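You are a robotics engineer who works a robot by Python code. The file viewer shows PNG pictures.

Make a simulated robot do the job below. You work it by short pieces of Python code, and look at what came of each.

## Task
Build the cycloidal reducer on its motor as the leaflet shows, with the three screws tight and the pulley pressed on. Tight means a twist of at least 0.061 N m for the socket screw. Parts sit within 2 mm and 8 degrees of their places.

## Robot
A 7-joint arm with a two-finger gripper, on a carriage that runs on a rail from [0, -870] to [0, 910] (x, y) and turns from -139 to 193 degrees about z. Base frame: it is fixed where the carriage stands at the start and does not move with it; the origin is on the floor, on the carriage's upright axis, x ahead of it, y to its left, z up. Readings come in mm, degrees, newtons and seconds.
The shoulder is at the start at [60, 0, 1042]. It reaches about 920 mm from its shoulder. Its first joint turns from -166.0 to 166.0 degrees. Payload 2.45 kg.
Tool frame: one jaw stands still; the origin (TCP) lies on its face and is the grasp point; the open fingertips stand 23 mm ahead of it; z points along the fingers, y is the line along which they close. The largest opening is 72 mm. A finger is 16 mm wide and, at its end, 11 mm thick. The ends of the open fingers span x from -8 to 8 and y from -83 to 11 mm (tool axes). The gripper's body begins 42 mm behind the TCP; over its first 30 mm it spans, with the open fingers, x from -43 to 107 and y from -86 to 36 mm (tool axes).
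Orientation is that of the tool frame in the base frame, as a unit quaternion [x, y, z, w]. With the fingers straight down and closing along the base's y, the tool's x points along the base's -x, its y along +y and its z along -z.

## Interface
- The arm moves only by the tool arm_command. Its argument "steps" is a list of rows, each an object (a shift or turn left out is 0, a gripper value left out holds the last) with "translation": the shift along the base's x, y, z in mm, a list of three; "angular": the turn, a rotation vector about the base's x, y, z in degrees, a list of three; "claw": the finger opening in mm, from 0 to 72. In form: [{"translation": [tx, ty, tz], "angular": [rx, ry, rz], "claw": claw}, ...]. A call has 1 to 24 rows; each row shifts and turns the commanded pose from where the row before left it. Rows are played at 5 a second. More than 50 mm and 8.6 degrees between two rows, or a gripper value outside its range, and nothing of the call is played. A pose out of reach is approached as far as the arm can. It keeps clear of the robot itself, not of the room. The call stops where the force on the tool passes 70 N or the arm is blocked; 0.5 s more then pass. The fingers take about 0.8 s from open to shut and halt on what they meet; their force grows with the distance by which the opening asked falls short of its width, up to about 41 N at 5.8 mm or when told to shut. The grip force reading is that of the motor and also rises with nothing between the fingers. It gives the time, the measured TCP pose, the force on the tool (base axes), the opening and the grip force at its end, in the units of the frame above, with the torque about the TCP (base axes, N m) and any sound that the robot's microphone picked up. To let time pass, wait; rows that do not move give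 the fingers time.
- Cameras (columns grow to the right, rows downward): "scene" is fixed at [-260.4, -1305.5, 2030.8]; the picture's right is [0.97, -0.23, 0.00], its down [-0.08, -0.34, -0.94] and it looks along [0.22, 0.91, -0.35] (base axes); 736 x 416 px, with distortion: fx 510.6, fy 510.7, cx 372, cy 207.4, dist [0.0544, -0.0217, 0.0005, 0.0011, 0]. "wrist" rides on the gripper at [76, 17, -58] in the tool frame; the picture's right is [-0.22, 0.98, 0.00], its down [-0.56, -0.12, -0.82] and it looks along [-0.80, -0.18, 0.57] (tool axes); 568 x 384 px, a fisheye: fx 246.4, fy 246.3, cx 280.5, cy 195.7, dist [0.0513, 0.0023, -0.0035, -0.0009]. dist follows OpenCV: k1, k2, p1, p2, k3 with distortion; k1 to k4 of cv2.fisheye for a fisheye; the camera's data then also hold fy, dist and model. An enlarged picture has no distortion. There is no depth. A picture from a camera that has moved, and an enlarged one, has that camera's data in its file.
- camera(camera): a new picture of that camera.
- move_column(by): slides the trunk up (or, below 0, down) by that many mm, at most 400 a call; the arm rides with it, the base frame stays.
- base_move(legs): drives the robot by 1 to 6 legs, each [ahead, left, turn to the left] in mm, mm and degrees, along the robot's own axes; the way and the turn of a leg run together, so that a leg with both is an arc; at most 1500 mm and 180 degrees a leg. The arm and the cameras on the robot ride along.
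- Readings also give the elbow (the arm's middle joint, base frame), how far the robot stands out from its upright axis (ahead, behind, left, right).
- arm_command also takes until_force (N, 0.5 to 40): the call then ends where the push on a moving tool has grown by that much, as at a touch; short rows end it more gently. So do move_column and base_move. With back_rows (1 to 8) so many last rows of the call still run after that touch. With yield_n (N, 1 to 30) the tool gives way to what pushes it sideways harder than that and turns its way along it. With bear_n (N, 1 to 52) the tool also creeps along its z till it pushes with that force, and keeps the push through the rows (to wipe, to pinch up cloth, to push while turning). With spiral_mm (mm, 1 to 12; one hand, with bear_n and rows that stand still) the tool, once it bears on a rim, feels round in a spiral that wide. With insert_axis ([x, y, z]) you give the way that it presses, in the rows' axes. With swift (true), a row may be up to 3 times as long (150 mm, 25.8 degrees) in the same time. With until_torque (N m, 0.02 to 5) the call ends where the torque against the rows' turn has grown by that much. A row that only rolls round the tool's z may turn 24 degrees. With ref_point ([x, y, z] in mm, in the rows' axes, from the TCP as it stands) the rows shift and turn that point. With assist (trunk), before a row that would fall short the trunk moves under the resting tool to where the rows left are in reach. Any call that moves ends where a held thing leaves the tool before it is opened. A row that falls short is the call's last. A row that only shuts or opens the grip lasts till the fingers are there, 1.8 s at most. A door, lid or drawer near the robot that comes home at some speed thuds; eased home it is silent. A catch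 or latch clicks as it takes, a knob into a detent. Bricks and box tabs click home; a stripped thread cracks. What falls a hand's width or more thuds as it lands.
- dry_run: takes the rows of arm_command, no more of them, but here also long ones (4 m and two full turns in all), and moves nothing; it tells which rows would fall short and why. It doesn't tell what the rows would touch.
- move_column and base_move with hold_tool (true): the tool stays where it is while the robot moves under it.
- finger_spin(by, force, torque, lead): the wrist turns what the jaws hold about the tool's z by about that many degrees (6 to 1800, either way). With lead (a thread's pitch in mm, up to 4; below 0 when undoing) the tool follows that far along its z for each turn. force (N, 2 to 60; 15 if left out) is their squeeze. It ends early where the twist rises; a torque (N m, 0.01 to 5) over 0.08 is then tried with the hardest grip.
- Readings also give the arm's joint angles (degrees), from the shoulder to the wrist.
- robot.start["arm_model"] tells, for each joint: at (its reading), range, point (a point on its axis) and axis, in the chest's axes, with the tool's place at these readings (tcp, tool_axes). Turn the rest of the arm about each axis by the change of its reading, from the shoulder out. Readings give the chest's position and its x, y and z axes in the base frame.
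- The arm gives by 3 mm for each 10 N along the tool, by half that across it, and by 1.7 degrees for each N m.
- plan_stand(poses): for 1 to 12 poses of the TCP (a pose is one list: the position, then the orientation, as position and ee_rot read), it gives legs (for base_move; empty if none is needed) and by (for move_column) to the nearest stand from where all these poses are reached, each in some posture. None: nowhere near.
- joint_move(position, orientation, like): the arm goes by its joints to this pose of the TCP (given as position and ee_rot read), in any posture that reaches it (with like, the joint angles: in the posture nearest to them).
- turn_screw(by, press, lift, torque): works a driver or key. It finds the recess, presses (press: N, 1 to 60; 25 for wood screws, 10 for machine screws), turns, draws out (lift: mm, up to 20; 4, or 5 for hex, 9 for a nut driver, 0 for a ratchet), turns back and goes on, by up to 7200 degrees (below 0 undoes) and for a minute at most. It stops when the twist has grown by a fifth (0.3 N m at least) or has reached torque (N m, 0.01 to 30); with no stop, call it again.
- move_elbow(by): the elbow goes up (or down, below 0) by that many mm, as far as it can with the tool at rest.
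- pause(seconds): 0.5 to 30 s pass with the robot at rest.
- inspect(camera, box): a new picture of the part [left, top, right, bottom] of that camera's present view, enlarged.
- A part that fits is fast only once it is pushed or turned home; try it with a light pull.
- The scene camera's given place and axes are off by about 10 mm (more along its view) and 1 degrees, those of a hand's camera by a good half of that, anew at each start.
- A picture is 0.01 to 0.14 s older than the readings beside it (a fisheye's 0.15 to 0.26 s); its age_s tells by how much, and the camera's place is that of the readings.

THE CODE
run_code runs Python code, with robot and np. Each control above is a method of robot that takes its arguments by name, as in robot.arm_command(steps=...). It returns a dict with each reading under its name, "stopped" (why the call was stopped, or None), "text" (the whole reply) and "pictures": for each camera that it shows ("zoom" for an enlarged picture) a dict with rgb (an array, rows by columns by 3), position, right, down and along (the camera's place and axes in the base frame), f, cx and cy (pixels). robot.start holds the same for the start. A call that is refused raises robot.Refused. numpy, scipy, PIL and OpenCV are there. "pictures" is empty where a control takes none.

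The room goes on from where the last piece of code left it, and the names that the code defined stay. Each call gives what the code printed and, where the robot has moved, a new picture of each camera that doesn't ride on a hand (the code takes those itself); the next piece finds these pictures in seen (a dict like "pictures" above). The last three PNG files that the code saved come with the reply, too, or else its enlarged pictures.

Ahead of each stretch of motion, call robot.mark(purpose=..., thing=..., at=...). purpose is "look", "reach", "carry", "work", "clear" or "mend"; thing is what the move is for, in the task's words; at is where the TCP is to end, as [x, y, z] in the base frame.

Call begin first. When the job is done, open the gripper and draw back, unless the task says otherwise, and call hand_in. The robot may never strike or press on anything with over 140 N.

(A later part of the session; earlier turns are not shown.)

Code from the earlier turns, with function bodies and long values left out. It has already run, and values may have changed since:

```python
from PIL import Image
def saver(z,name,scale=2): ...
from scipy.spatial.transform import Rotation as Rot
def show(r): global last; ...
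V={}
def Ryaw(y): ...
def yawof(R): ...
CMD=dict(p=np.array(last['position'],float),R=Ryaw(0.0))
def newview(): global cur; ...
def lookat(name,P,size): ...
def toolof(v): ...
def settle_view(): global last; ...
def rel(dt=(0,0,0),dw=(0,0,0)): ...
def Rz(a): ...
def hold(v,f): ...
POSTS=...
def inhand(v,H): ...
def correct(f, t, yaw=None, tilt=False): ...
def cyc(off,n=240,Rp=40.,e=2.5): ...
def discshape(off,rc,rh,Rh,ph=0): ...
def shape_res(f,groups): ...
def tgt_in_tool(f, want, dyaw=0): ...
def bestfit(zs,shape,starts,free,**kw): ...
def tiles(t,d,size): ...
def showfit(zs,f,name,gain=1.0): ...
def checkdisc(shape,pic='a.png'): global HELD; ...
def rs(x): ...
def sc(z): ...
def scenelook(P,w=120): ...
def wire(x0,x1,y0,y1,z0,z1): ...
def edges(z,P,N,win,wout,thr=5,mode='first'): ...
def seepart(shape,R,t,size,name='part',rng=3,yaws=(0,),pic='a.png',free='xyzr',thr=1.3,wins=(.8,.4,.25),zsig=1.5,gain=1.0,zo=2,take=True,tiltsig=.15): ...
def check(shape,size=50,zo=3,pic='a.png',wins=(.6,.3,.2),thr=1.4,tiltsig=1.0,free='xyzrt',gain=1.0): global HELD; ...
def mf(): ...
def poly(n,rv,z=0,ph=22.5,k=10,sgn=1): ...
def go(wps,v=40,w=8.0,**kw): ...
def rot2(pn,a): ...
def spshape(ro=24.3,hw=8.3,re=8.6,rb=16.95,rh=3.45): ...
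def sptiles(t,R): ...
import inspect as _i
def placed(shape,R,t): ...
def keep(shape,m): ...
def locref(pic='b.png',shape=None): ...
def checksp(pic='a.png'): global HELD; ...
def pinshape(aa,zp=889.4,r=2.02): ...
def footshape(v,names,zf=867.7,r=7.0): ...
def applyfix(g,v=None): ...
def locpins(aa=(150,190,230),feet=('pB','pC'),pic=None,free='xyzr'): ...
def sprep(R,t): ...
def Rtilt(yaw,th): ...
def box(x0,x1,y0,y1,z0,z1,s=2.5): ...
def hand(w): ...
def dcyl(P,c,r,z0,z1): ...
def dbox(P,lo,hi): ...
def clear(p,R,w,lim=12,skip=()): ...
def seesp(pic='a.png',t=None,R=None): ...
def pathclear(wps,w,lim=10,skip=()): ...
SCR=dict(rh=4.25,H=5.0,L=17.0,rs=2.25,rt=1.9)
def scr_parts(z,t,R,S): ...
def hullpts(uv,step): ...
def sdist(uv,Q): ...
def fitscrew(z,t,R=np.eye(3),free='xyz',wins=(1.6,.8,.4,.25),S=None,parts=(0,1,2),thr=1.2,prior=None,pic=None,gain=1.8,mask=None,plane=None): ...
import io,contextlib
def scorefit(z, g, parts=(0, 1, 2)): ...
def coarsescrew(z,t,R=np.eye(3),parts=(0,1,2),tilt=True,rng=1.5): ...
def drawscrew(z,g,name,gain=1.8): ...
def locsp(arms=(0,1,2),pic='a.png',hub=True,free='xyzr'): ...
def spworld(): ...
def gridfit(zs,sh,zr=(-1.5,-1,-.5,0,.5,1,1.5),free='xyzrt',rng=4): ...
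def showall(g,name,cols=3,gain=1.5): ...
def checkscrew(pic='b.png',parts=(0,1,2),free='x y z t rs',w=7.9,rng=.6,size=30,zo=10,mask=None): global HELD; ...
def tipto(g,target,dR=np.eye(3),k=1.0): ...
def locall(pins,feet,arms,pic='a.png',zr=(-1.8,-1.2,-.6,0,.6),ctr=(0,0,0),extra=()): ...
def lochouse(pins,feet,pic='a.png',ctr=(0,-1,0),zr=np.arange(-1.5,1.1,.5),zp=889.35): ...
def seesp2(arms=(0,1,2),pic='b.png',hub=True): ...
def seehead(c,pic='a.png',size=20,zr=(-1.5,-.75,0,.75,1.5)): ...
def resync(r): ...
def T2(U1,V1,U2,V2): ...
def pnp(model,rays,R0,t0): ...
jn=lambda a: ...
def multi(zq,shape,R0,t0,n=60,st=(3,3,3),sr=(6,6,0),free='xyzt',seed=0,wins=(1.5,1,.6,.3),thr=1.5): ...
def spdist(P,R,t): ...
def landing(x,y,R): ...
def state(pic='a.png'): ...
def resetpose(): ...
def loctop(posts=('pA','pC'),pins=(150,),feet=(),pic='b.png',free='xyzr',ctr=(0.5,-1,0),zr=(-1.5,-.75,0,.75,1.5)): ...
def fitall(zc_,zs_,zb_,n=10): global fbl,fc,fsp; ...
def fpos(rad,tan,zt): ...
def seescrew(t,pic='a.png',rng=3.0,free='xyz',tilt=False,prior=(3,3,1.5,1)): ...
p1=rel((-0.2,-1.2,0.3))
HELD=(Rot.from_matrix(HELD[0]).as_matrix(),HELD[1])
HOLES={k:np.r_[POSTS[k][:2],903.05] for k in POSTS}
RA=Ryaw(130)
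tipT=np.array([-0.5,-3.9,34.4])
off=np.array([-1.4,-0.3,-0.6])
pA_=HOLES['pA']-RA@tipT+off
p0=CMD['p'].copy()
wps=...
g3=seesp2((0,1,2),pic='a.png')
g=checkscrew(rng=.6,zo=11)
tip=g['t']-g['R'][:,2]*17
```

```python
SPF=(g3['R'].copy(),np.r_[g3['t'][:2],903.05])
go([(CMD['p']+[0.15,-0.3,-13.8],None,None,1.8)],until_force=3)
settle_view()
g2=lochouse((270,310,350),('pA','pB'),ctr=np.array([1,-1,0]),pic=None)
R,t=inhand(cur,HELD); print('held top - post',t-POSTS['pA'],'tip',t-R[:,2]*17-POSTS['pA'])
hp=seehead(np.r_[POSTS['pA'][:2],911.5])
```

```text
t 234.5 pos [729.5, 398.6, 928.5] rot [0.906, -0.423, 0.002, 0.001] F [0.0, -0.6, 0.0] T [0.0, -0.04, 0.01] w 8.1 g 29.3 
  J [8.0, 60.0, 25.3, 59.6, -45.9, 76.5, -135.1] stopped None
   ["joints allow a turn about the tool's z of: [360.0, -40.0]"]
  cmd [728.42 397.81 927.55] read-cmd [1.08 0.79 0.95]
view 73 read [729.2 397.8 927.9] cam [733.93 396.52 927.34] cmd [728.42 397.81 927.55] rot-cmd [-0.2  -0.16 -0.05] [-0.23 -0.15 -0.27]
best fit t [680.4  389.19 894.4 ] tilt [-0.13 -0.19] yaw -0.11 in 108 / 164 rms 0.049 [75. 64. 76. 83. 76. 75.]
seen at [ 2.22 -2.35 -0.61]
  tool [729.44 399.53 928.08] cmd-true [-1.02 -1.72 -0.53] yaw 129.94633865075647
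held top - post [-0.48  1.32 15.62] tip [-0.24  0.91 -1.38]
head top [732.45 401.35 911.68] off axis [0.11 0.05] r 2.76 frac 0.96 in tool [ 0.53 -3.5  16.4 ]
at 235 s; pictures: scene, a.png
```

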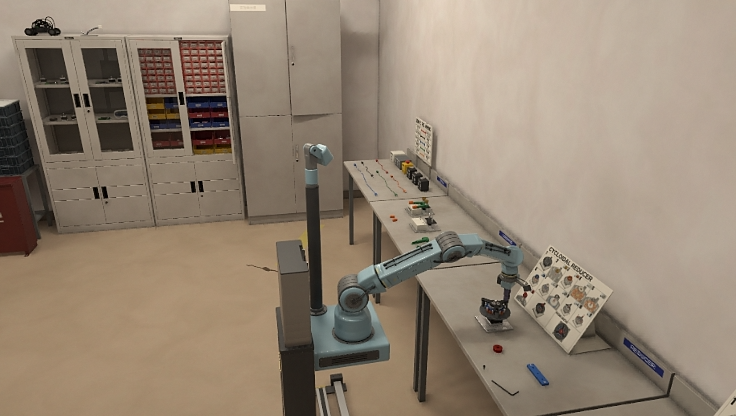

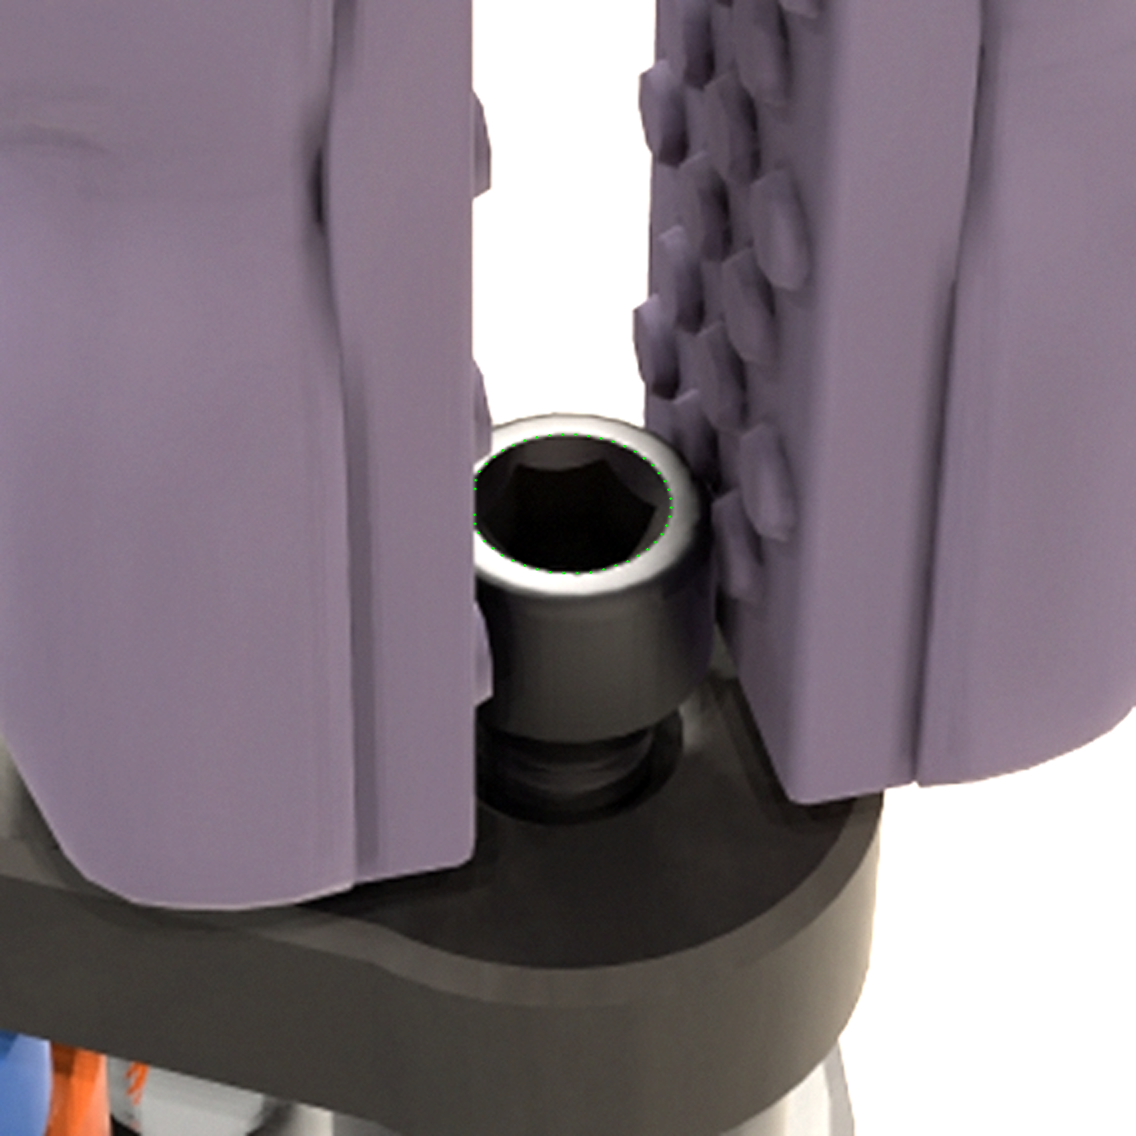

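```python
go([(CMD['p']+[0,0,-1.4],None,None,0.7)],until_force=2.5)
r=robot.pause(seconds=0.5); print(r['text'].split('\n')[3:6]); last=r
def turn(deg,step,axis_t,dz=0.0,claw=None,**kw):
    # turn about the vertical through axis_t (tool frame); deg>0 = clockwise from above = tightening
    n=int(np.ceil(abs(deg)/step-1e-6)); ref=CMD['R']@np.array([axis_t[0],axis_t[1],0.]); c=CMD['p']+ref
    row=dict(translation=[0.,0.,float(dz/n)],angular=[0.,0.,float(-deg/n)])
    if claw is not None: row['claw']=float(claw)
    y0=yawof(Rot.from_quat(last['ee_rot']).as_matrix())
    r=robot.arm_command(steps=[dict(row) for i in range(n)],ref_point=[float(x) for x in ref],**kw); show(r)
    done=deg
    if r['stopped']:
        y1=yawof(Rot.from_quat(r['ee_rot']).as_matrix()); done=((y0-y1)*np.sign(deg)+10)%360-10; done*=np.sign(deg)
    dR=Rz(-done); CMD['R']=dR@CMD['R']; CMD['p']=c-dR@ref+[0,0,dz*done/deg]
    print('  turned %.1f'%done,'cmd',CMD['p'],'read-cmd',np.array(r['position'])-CMD['p'])
    return done
robot.mark(purpose='work',thing='second socket screw, turning it in',at=[float(x) for x in CMD['p']])
AX=(-0.5,-3.95)
turn(48,8,AX,dz=-0.13,until_torque=0.15)
settle_view()
saver(lookat('scr',np.r_[POSTS['pA'][:2],907],24),'a.png')
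```

```text
t 236.0 pos [729.2, 397.8, 927.9] rot [0.906, -0.423, 0.002, 0.001] F [-0.1, -0.4, -0.7] T [0.0, 0.04, 0.01] w 8.1 g 29.0 
  J [8.0, 60.1, 25.2, 59.7, -45.8, 76.4, -135.0] stopped stopped in row 2: the force on the tool changed by as much as was asked; the commanded pose now lies on the row's line, as far along as the tool got
   ["joints allow a turn about the tool's z of: [360.0, -40.0]", "stopped in row 2: the force on the tool changed by as much as was asked; the commanded pose now lies on the row's line, as far along as the tool got"]
  cmd [728.42 397.81 927.9 ] read-cmd [ 0.78 -0.01  0.  ]
['contact_force: [0.4, 0.0, 0.5]', 'mean force: [-0.03, 0.14, -0.17]', 'torque: [-0.05, 0.09, 0.04]']
t 238.1 pos [727.9, 400.5, 927.8] rot [-0.656, 0.755, 0.001, 0.001] F [3.5, 1.2, -1.4] T [-0.01, -0.12, 0.02] w 8.1 g 29.5 
  J [4.3, 58.8, 16.8, 59.8, -36.7, 74.6, -90.8] stopped None
   ["joints allow a turn about the tool's z of: [350.0, -90.0]"]
  turned 48.0 cmd [727.14 400.79 927.77] read-cmd [ 0.76 -0.29  0.03]
view 74 read [727.9 400.5 927.8] cam [731.57 398.87 928.65] cmd [727.14 400.79 927.77] rot-cmd [ 0.15 -0.17 -0.19] [ 0.08 -0.31 -0.23]
at 239 s; pictures: scene, a.png
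```

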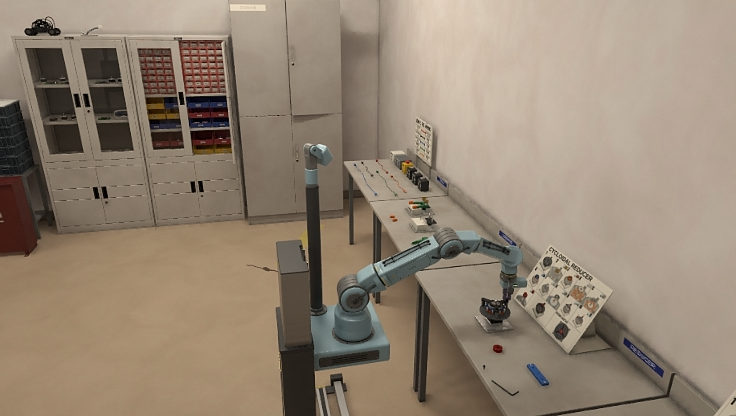

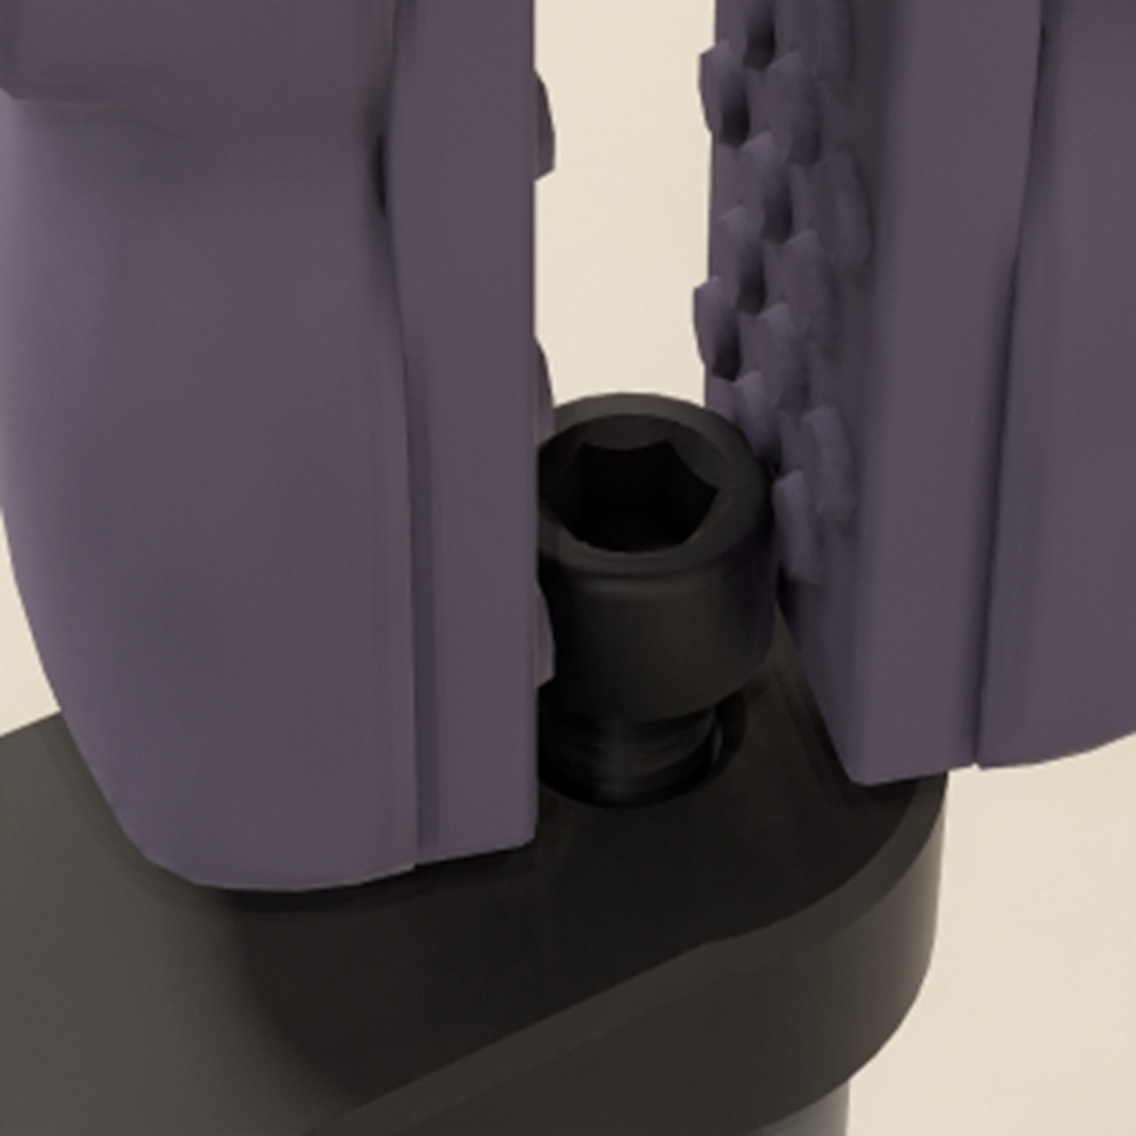

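```python
try:
    turn(96,16,AX,dz=-0.27,until_torque=0.15)
except robot.Refused as e:
    print('refused',e); turn(96,8,AX,dz=-0.27,until_torque=0.15)
F=np.array(last['contact_force'])
if not last['stopped'] and np.linalg.norm(F)<12:
    try: turn(112,16,AX,dz=-0.31,until_torque=0.15)
    except robot.Refused as e: turn(112,8,AX,dz=-0.31,until_torque=0.15)
settle_view(); print(last['text'].split('\n')[3:6])
saver(lookat('scr',np.r_[POSTS['pA'][:2],907],24),'a.png')
Image.fromarray(V[cur]['raw']['rgb'][::-1,::-1]).resize((1136,768),Image.LANCZOS).save('c.png')
```

```text
t 240.1 pos [733.7, 402.7, 927.6] rot [0.122, 0.992, 0.002, 0.003] F [3.4, -3.1, -0.2] T [-0.04, -0.14, -0.01] w 8.1 g 28.9 
  J [-4.9, 58.7, -3.5, 58.2, -17.2, 74.1, -4.8] stopped None
   ["joints allow a turn about the tool's z of: [250.0, -180.0]"]
  turned 96.0 cmd [731.6  404.69 927.5 ] read-cmd [ 2.1  -1.99  0.1 ]
t 242.0 pos [735.2, 397.5, 927.3] rot [0.892, 0.452, -0.001, 0.004] F [-2.4, -4.3, -0.4] T [-0.08, 0.07, 0.01] w 8.1 g 28.4 
  J [-15.5, 62.1, -30.2, 57.2, 5.9, 79.2, 92.4] stopped None
   ["joints allow a turn about the tool's z of: [140.0, -290.0]"]
  turned 112.0 cmd [734.62 398.81 927.19] read-cmd [ 0.58 -1.31  0.11]
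view 75 read [735.2 397.4 927.3] cam [737.36 399.81 927.72] cmd [734.62 398.81 927.19] rot-cmd [-0.15  0.05 -0.25] [-0.01  0.02 -0.33]
['contact_force: [-3.0, -3.4, -0.7]', 'mean force: [-3.53, -2.81, 0.04]', 'torque: [-0.11, 0.1, -0.01]']
at 242 s; pictures: scene, a.png, c.png
```

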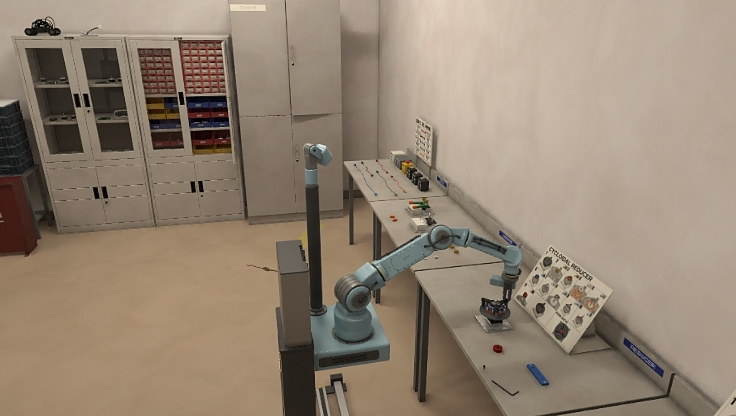

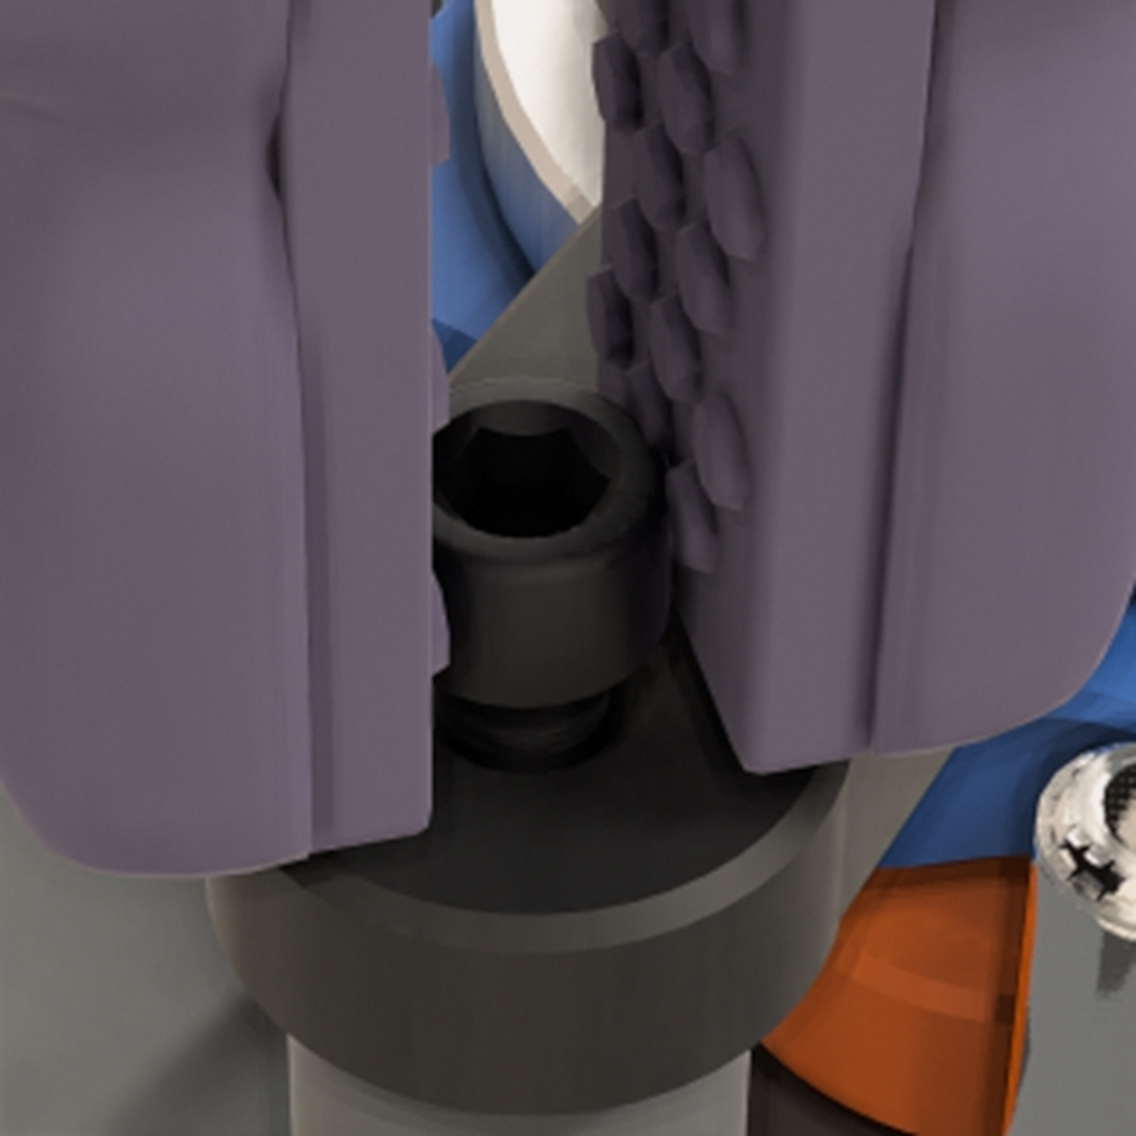

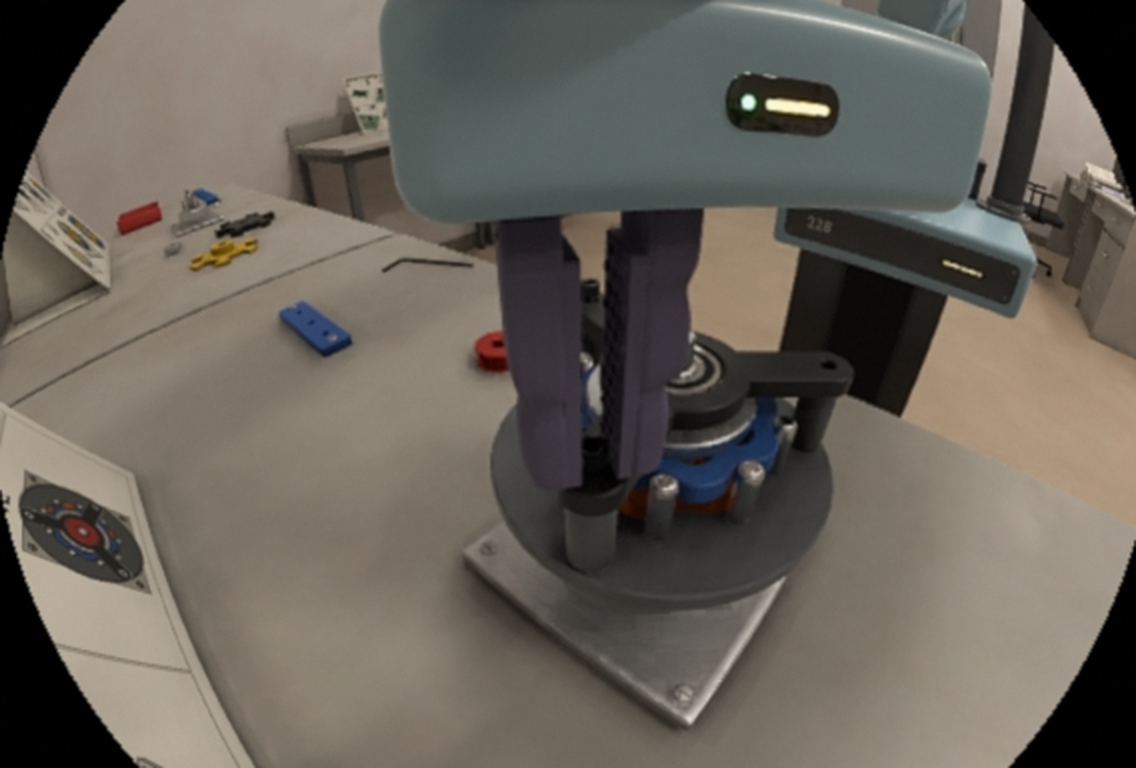

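```python
def headheight(k,guess,pic='a.png'):
    # height of the head's top over the bracket, from the arm end and the head in one picture (tool height from the head in the jaws is not needed)
    i={'pA':0,'pC':1,'pB':2}[k]
    R,t=SPF; zq=[lookat(f'e{j}',t+R@Rz(120*j)@[53,0,-1],30) for j in range(3)]
    return zq
g2=lochouse((30,70,110),('pA','pC'),ctr=np.array([2,-1,0]),pic='b.png')
hp=seehead(np.r_[POSTS['pA'][:2],910.5])
R,t=inhand(cur,HELD); print('held top - post',t-POSTS['pA'])
g3=seesp2((0,1),pic=None,hub=True)
```

```text
best fit t [679.18 391.32 894.94] tilt [0.15 0.37] yaw -0.36 in 177 / 258 rms 0.059 [114. 118. 117. 119. 120. 121.]
seen at [ 1.   -0.22 -0.07]
  tool [735.03 399.27 927.93] cmd-true [-0.41 -0.46 -0.74] yaw -125.92923876605079
head top [732.31 401.33 911.24] off axis [-0.02  0.03] r 2.76 frac 0.77 in tool [ 0.07 -3.52 16.66]
held top - post [-0.82 -0.5  15.44]
best fit t [677.95 391.47 902.71] tilt [0. 0.] yaw 10.24 in 161 / 255 rms 0.058 [112. 110. 111.]
spider [677.95 391.47 902.71] [-0.23 -0.07] [ 0.    0.   10.24]
  pA [-0.27 -0.05  7.7 ]
  pC [-0.23 -0.1   7.7 ]
  pB [-0.21 -0.04  7.7 ]
at 242 s; pictures: b.png, a.png
```

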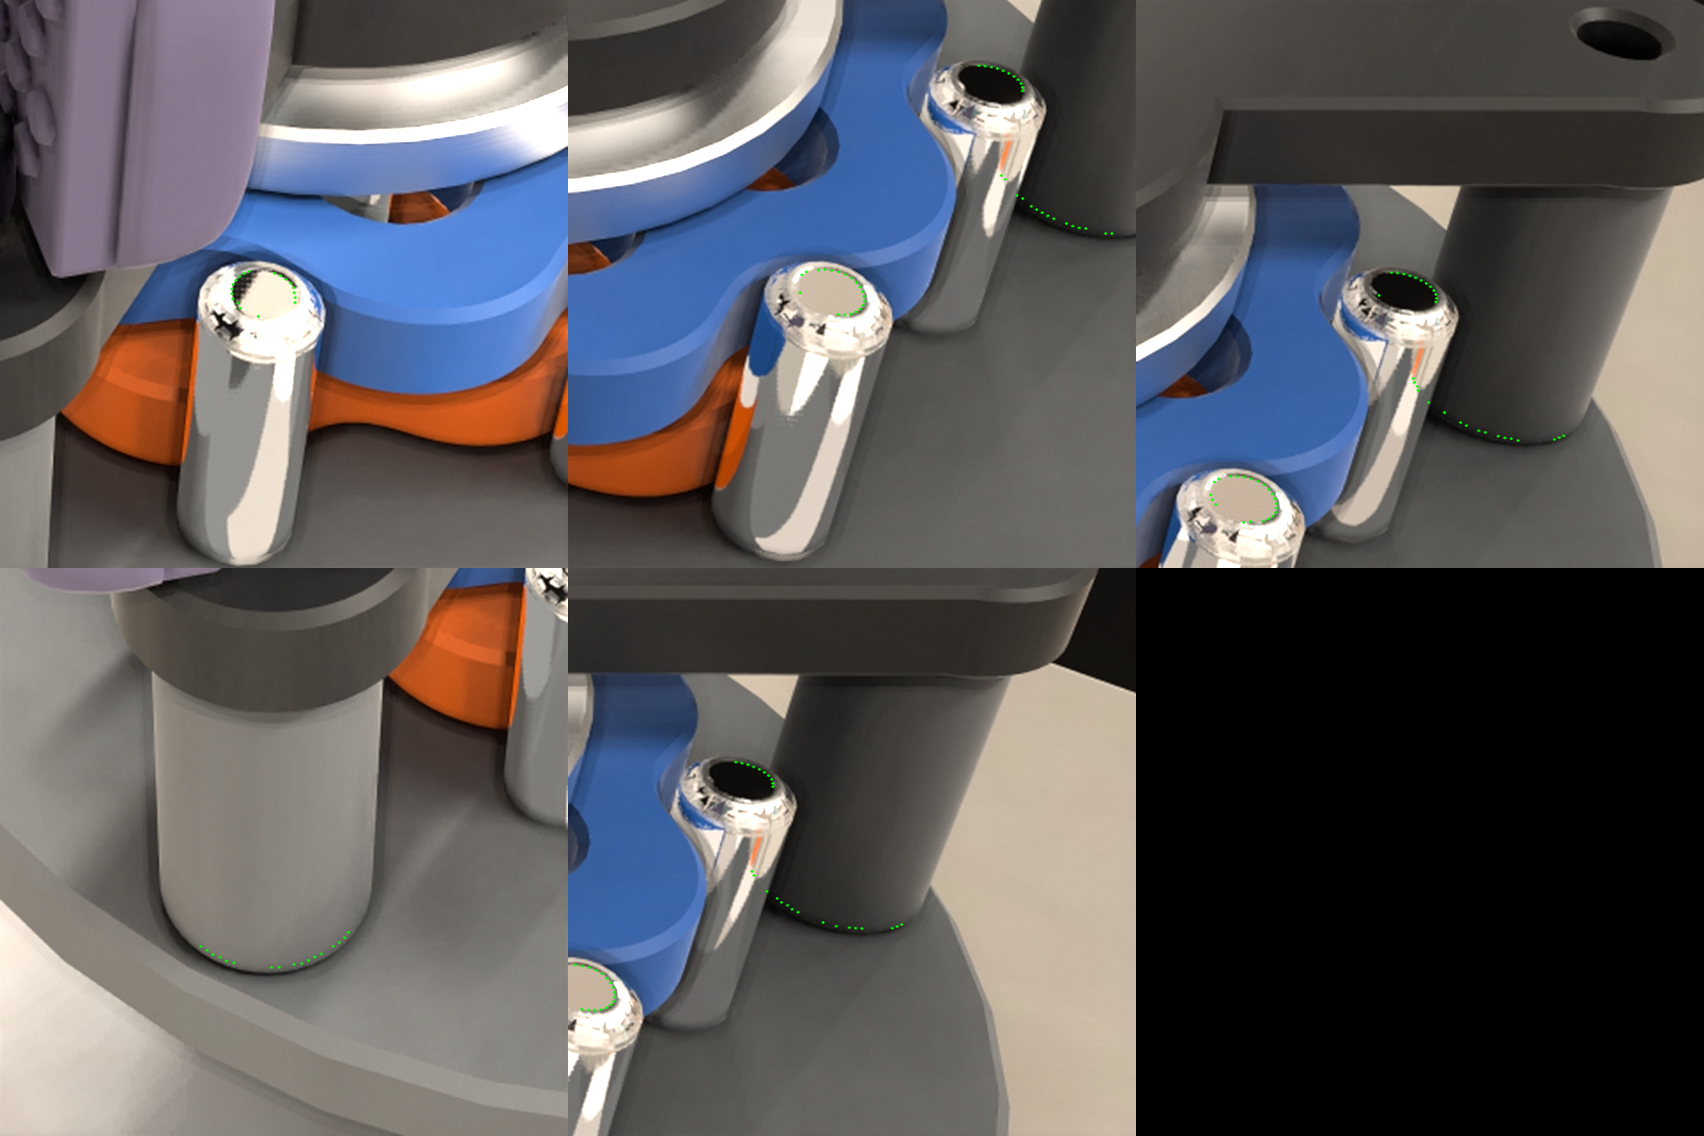

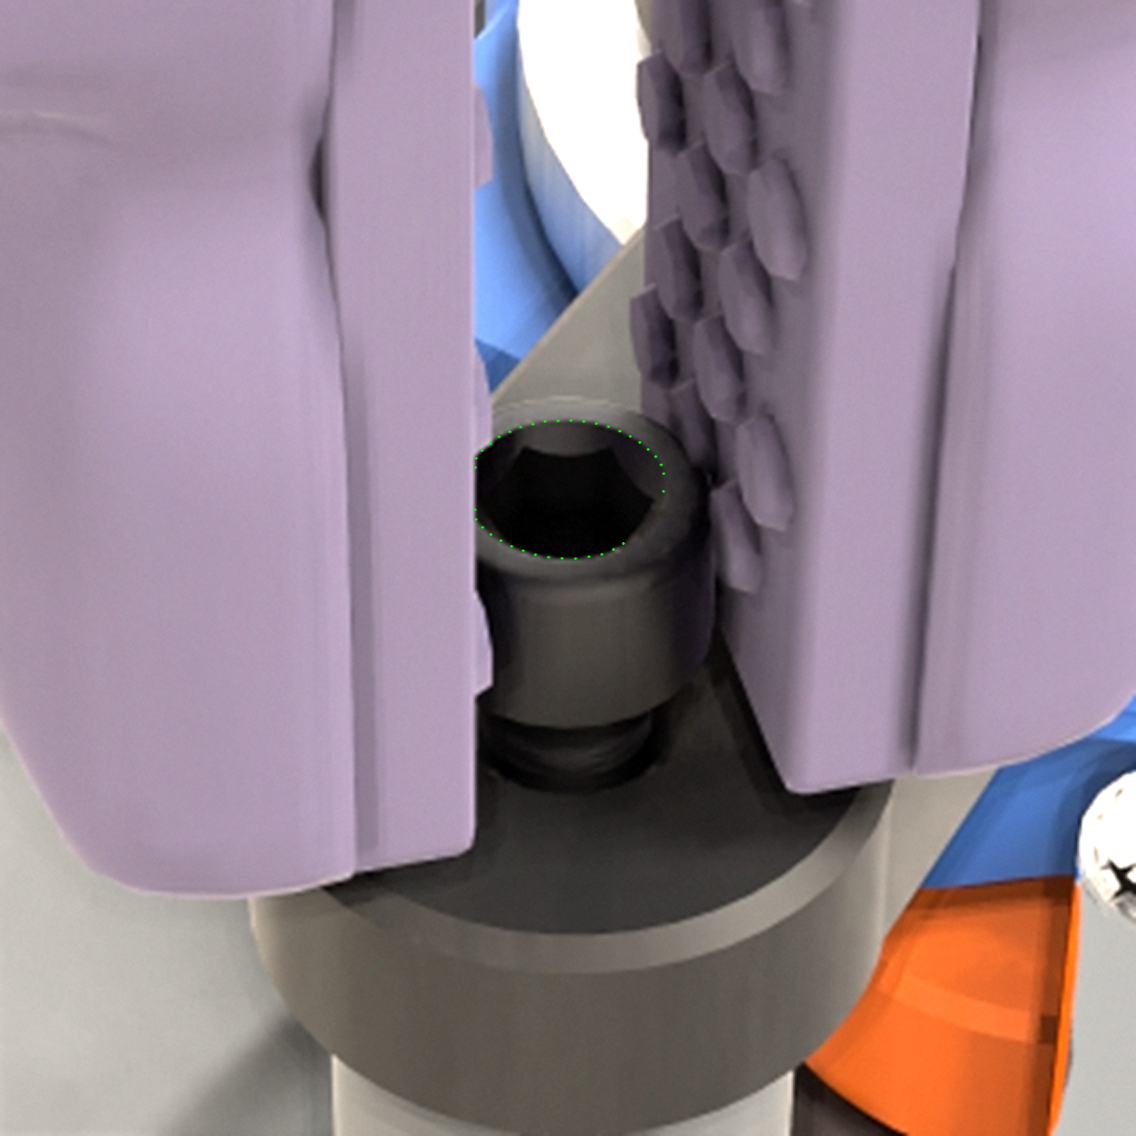

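```python
def rewind(deg,z0,claw=4.0,gap=3.0,ax=(-0.3,-3.95),shift=(0,0,0)):
    # open, stand off, turn back about the screw, come in again and shut
    n=int(np.ceil(deg/22)); ref=CMD['R']@np.array([ax[0],ax[1]-gap,0.]); R1=Rz(deg)@CMD['R']; op=8.5+2*gap
    up=z0-CMD['p'][2]; a=CMD['R'][:,1]*gap+[0,0,up]; b=-R1[:,1]*gap+np.array(shift,float)
    f=lambda v:[float(x) for x in v]
    rows=[dict(claw=op),dict(translation=f(a),claw=op)]+[dict(angular=[0.,0.,deg/n]) for i in range(n)]+[dict(translation=f(b))]
    if claw is not None: rows+=[dict(translation=[0.,0.,0.]),dict(claw=float(claw))]
    r=robot.arm_command(steps=rows,ref_point=f(ref)); show(r)
    assert not r['stopped']
    c=CMD['p']+ref+a+b; CMD['p']=c-Rz(deg)@ref; CMD['R']=R1
    print('  cmd',CMD['p'],'read-cmd',np.array(r['position'])-CMD['p']); return r
AX=(-0.3,-3.95)
turn(48,16,AX,dz=-0.11,until_torque=0.15)
rewind(304,927.6)
settle_view(); print(last['text'].split('\n')[3:6])
g2=lochouse((270,310,350),('pA','pB'),ctr=np.array([1,-1,0]),pic=None)
hp=seehead(np.r_[POSTS['pA'][:2],910.8])
```

```text
t 243.4 pos [733.1, 395.5, 928.2] rot [0.999, 0.05, -0.002, 0.001] F [-2.6, -1.9, 0.1] T [0.01, 0.03, 0.03] w 8.1 g 28.6 
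  J [-19.5, 64.5, -41.7, 57.8, 15.5, 83.3, 133.4] stopped None
   ["joints allow a turn about the tool's z of: [90.0, -340.0]"]
  turned 48.0 cmd [731.95 397.   927.08] read-cmd [ 1.15 -1.5   1.12]
Traceback (most recent call last):
  File "code148", line 14, in <module>
    rewind(304,927.6)
    ~~~~~~^^^^^^^^^^^
  File "code148", line 8, in rewind
    r=robot.arm_command(steps=rows,ref_point=f(ref)); show(r)
Refused: row 3 steps farther than a row can; nothing moved
at 243 s; pictures: scene
```

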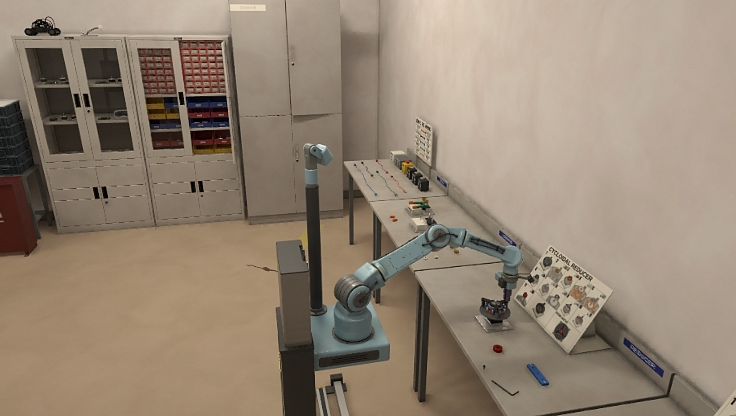

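```python
SRC_rewind=_i.getsource(rewind).replace("deg/22","deg/16.01"); exec(SRC_rewind)
rewind(304,927.6)
settle_view(); print(last['text'].split('\n')[3:6])
g2=lochouse((270,310,350),('pA','pB'),ctr=np.array([1,-1,0]),pic=None)
hp=seehead(np.r_[POSTS['pA'][:2],910.8])
```

```text
t 249.0 pos [730.1, 398.2, 928.1] rot [0.906, -0.424, -0.001, -0.001] F [0.6, 0.9, 0.3] T [-0.01, -0.01, -0.01] w 8.1 g 31.3 
  J [7.7, 60.0, 24.4, 59.3, -44.6, 76.7, -135.9] stopped None
   ['mean force: [-0.01, 0.29, 0.23]', "joints allow a turn about the tool's z of: [360.0, -40.0]"]
  cmd [728.41 398.13 927.6 ] read-cmd [1.69 0.07 0.5 ]
view 76 read [730.1 398.2 928.1] cam [734.09 396.95 929.37] cmd [728.41 398.13 927.6 ] rot-cmd [ 0.15  0.06 -0.16] [ 0.27 -0.09 -0.3 ]
['contact_force: [1.3, -0.2, 0.9]', 'mean force: [1.32, 1.02, -0.26]', 'torque: [0.04, -0.02, 0.03]']
best fit t [680.61 389.77 894.78] tilt [-0.09 -0.25] yaw -0.14 in 102 / 157 rms 0.046 [72. 61. 62. 79. 79. 81.]
seen at [ 2.43 -1.77 -0.23]
  tool [729.79 399.41 928.76] cmd-true [-1.38 -1.28 -1.16] yaw 129.91120279497054
head top [732.45 401.35 910.96] off axis [0.11 0.05] r 2.76 frac 0.83 in tool [ 0.33 -3.28 17.8 ]
at 250 s; pictures: scene, a.png
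```

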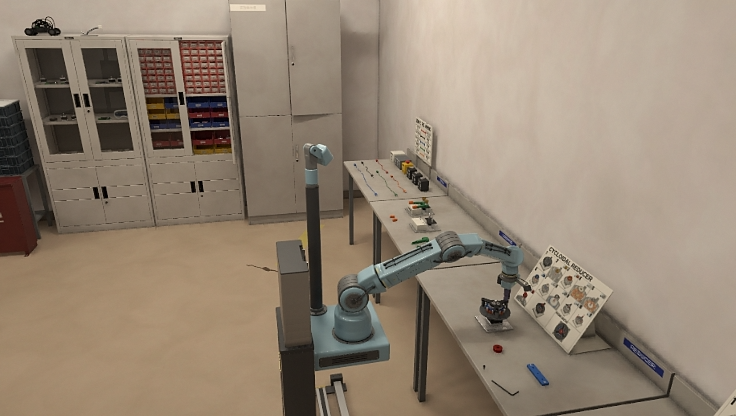

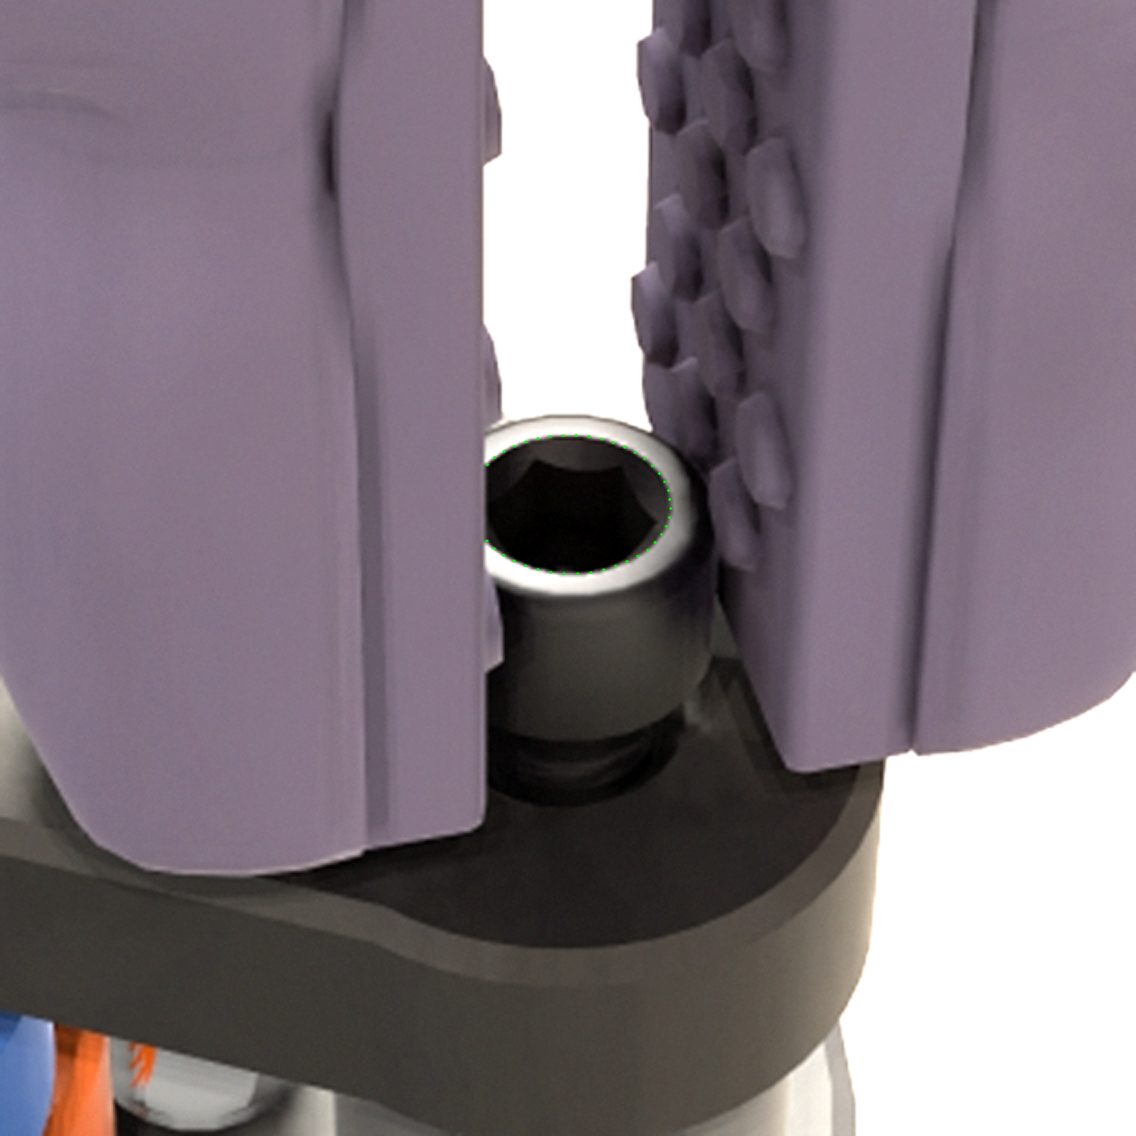

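```python
def measA(pic=None):
    with contextlib.redirect_stdout(io.StringIO()): lochouse((270,310,350),('pA','pB'),ctr=np.array([2,-1.5,0]),pic=None)
    print('  fingertips z %.2f'%(toolof(cur)[1][2]-22.75))
hz=910.96
for z0 in (927.2,926.9,926.8):
    d=turn(304,16,AX,dz=-0.68,until_torque=0.12)
    if last['stopped'] or np.linalg.norm(last['contact_force'])>14: break
    rewind(304,z0); settle_view(); measA(); hz-=0.68
    hp=seehead(np.r_[POSTS['pA'][:2],hz]); hz=hp[2]
    if np.linalg.norm(last['contact_force'])>10: break
```

```text
t 253.8 pos [732.1, 396.9, 929.1] rot [0.999, 0.048, -0.003, 0.001] F [-1.4, -1.1, 0.3] T [-0.04, 0.01, 0.01] w 8.1 g 31.6 
  J [-19.4, 64.2, -41.2, 57.8, 14.9, 83.3, 133.9] stopped None
   ["joints allow a turn about the tool's z of: [90.0, -340.0]"]
  turned 304.0 cmd [731.95 397.   926.92] read-cmd [ 0.15 -0.1   2.18]
t 259.6 pos [730.3, 397.2, 929.0] rot [0.906, -0.423, -0.001, -0.001] F [0.7, -0.4, -0.3] T [-0.01, 0.02, -0.03] w 8.1 g 35.0 
  J [7.8, 60.0, 24.7, 59.3, -44.9, 76.8, -135.9] stopped None
   ['mean force: [-2.07, -0.64, -0.23]', "joints allow a turn about the tool's z of: [360.0, -40.0]"]
  cmd [728.41 398.13 927.2 ] read-cmd [ 1.89 -0.93  1.8 ]
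view 77 read [730.3 397.2 929. ] cam [734.41 397.52 928.14] cmd [728.41 398.13 927.2 ] rot-cmd [ 0.1  -0.05  0.1 ] [ 0.03 -0.16  0.01]
  fingertips z 905.85
head top [732.54 401.4  910.29] off axis [0.2 0.1] r 2.76 frac 0.83 in tool [-0.15 -3.29 18.31]
t 264.2 pos [732.2, 395.4, 927.7] rot [0.999, 0.05, -0.002, 0.0] F [-3.4, -0.9, 0.4] T [-0.1, 0.02, 0.04] w 8.1 g 35.2 
  J [-19.1, 64.2, -40.6, 57.7, 14.7, 83.2, 133.8] stopped None
   ["joints allow a turn about the tool's z of: [90.0, -340.0]"]
  turned 304.0 cmd [731.95 397.   926.52] read-cmd [ 0.25 -1.6   1.18]
t 269.8 pos [729.7, 398.3, 930.0] rot [0.907, -0.421, 0.001, -0.003] F [1.8, 2.8, 0.5] T [0.01, -0.02, 0.0] w 7.3 g 24.7 
  J [8.0, 60.0, 24.9, 59.5, -45.1, 76.5, -135.9] stopped None
   ['mean force: [1.19, 0.65, 0.45]', "joints allow a turn about the tool's z of: [360.0, -40.0]"]
  cmd [728.41 398.13 926.9 ] read-cmd [1.29 0.17 3.1 ]
view 78 read [729.8 398.4 930. ] cam [734.01 396.79 929.04] cmd [728.41 398.13 926.9 ] rot-cmd [ 0.42 -0.19  0.2 ] [ 0.21 -0.17  0.19]
  fingertips z 906.29
head top [732.43 401.35 909.62] off axis [0.1  0.05] r 2.76 frac 0.73 in tool [ 0.43 -2.98 19.42]
t 274.5 pos [732.0, 397.5, 927.2] rot [0.999, 0.051, -0.002, 0.001] F [-2.3, -1.7, -0.4] T [-0.01, 0.17, -0.01] w 7.3 g 35.4 
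  J [-19.3, 64.0, -40.6, 58.0, 14.5, 82.7, 134.0] stopped None
   ["joints allow a turn about the tool's z of: [90.0, -340.0]"]
  turned 304.0 cmd [731.95 397.   926.22] read-cmd [0.05 0.5  0.98]
t 280.1 pos [729.3, 397.2, 929.1] rot [0.905, -0.425, 0.0, -0.002] F [-0.3, -0.3, 0.2] T [-0.03, -0.04, 0.0] w 7.3 g 33.3 
  J [7.9, 60.0, 24.9, 59.2, -45.2, 77.0, -135.8] stopped None
   ['mean force: [-0.01, 0.11, -0.08]', "joints allow a turn about the tool's z of: [360.0, -40.0]"]
  cmd [728.41 398.13 926.8 ] read-cmd [ 0.89 -0.93  2.3 ]
view 79 read [729.3 397.2 929.1] cam [733.52 395.73 930.13] cmd [728.41 398.13 926.8 ] rot-cmd [ 0.21 -0.1  -0.31] [ 0.16  0.07 -0.28]
  fingertips z 907.10
head top [732.55 401.4  908.95] off axis [0.21 0.1 ] r 2.76 frac 0.73 in tool [ 0.23 -3.03 20.91]
at 281 s; pictures: scene, a.png
```

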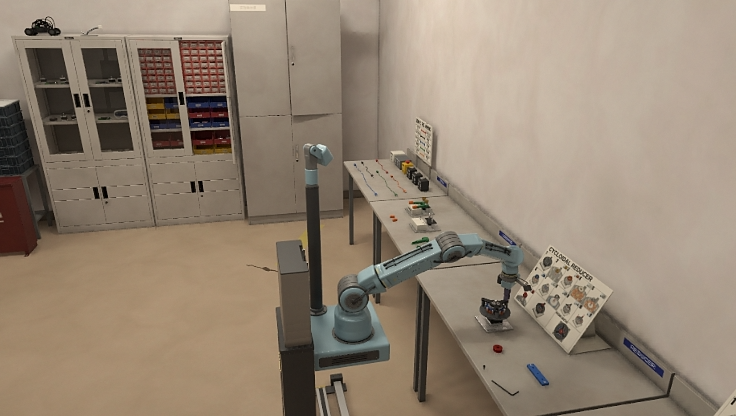

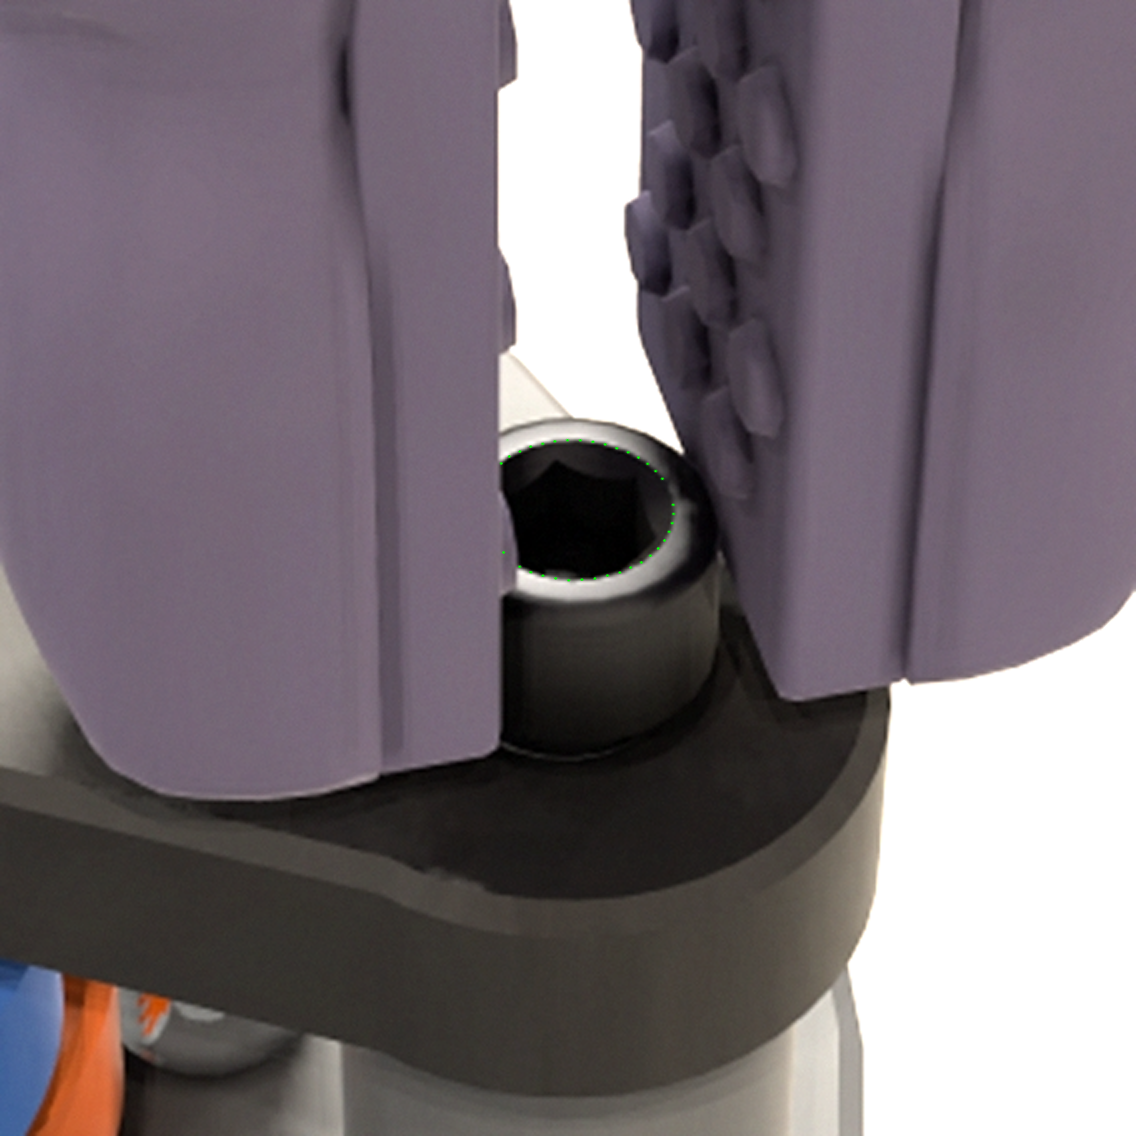

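```python
d=turn(304,16,AX,dz=-0.68,until_torque=0.1)
settle_view(); print(last['text'].split('\n')[3:6])
Image.fromarray(V[cur]['raw']['rgb'][::-1,::-1]).resize((1136,768),Image.LANCZOS).save('c.png')
g2=lochouse((30,70,310,350),('pA',),ctr=np.array([1,-1,0]),pic='b.png'); print('  fingertips z %.2f'%(toolof(cur)[1][2]-22.75))
hp=seehead(np.r_[POSTS['pA'][:2],908.3])
```

```text
t 284.8 pos [733.6, 396.8, 929.5] rot [0.999, 0.051, -0.004, 0.0] F [-2.1, -1.3, -0.8] T [-0.01, 0.1, -0.02] w 7.3 g 32.6 
  J [-19.0, 64.0, -40.1, 57.6, 14.0, 83.2, 134.1] stopped None
   ["joints allow a turn about the tool's z of: [90.0, -340.0]"]
  turned 304.0 cmd [731.95 397.   926.12] read-cmd [ 1.65 -0.2   3.38]
view 80 read [733.6 396.8 929.5] cam [737.04 397.67 929.11] cmd [731.95 397.   926.12] rot-cmd [-0.02  0.46 -0.16] [-0.    0.32 -0.27]
['contact_force: [-2.2, -1.7, 0.8]', 'mean force: [-2.36, -1.6, 0.48]', 'torque: [-0.02, 0.11, 0.0]']
best fit t [681.2  390.61 895.32] tilt [ 0.02 -0.02] yaw -0.18 in 60 / 96 rms 0.038 [40. 46. 51. 51. 50. 49.]
seen at [ 3.01 -0.92  0.31]
  tool [732.3  398.34 928.98] cmd-true [-0.34 -1.34 -2.86] yaw -174.0368131488396
  fingertips z 906.23
head top [732.41 401.78 907.4 ] off axis [0.07 0.48] r 2.63 frac 0.52 in tool [ 0.62 -3.41 21.57]
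at 285 s; pictures: scene, c.png, b.png, a.png
```

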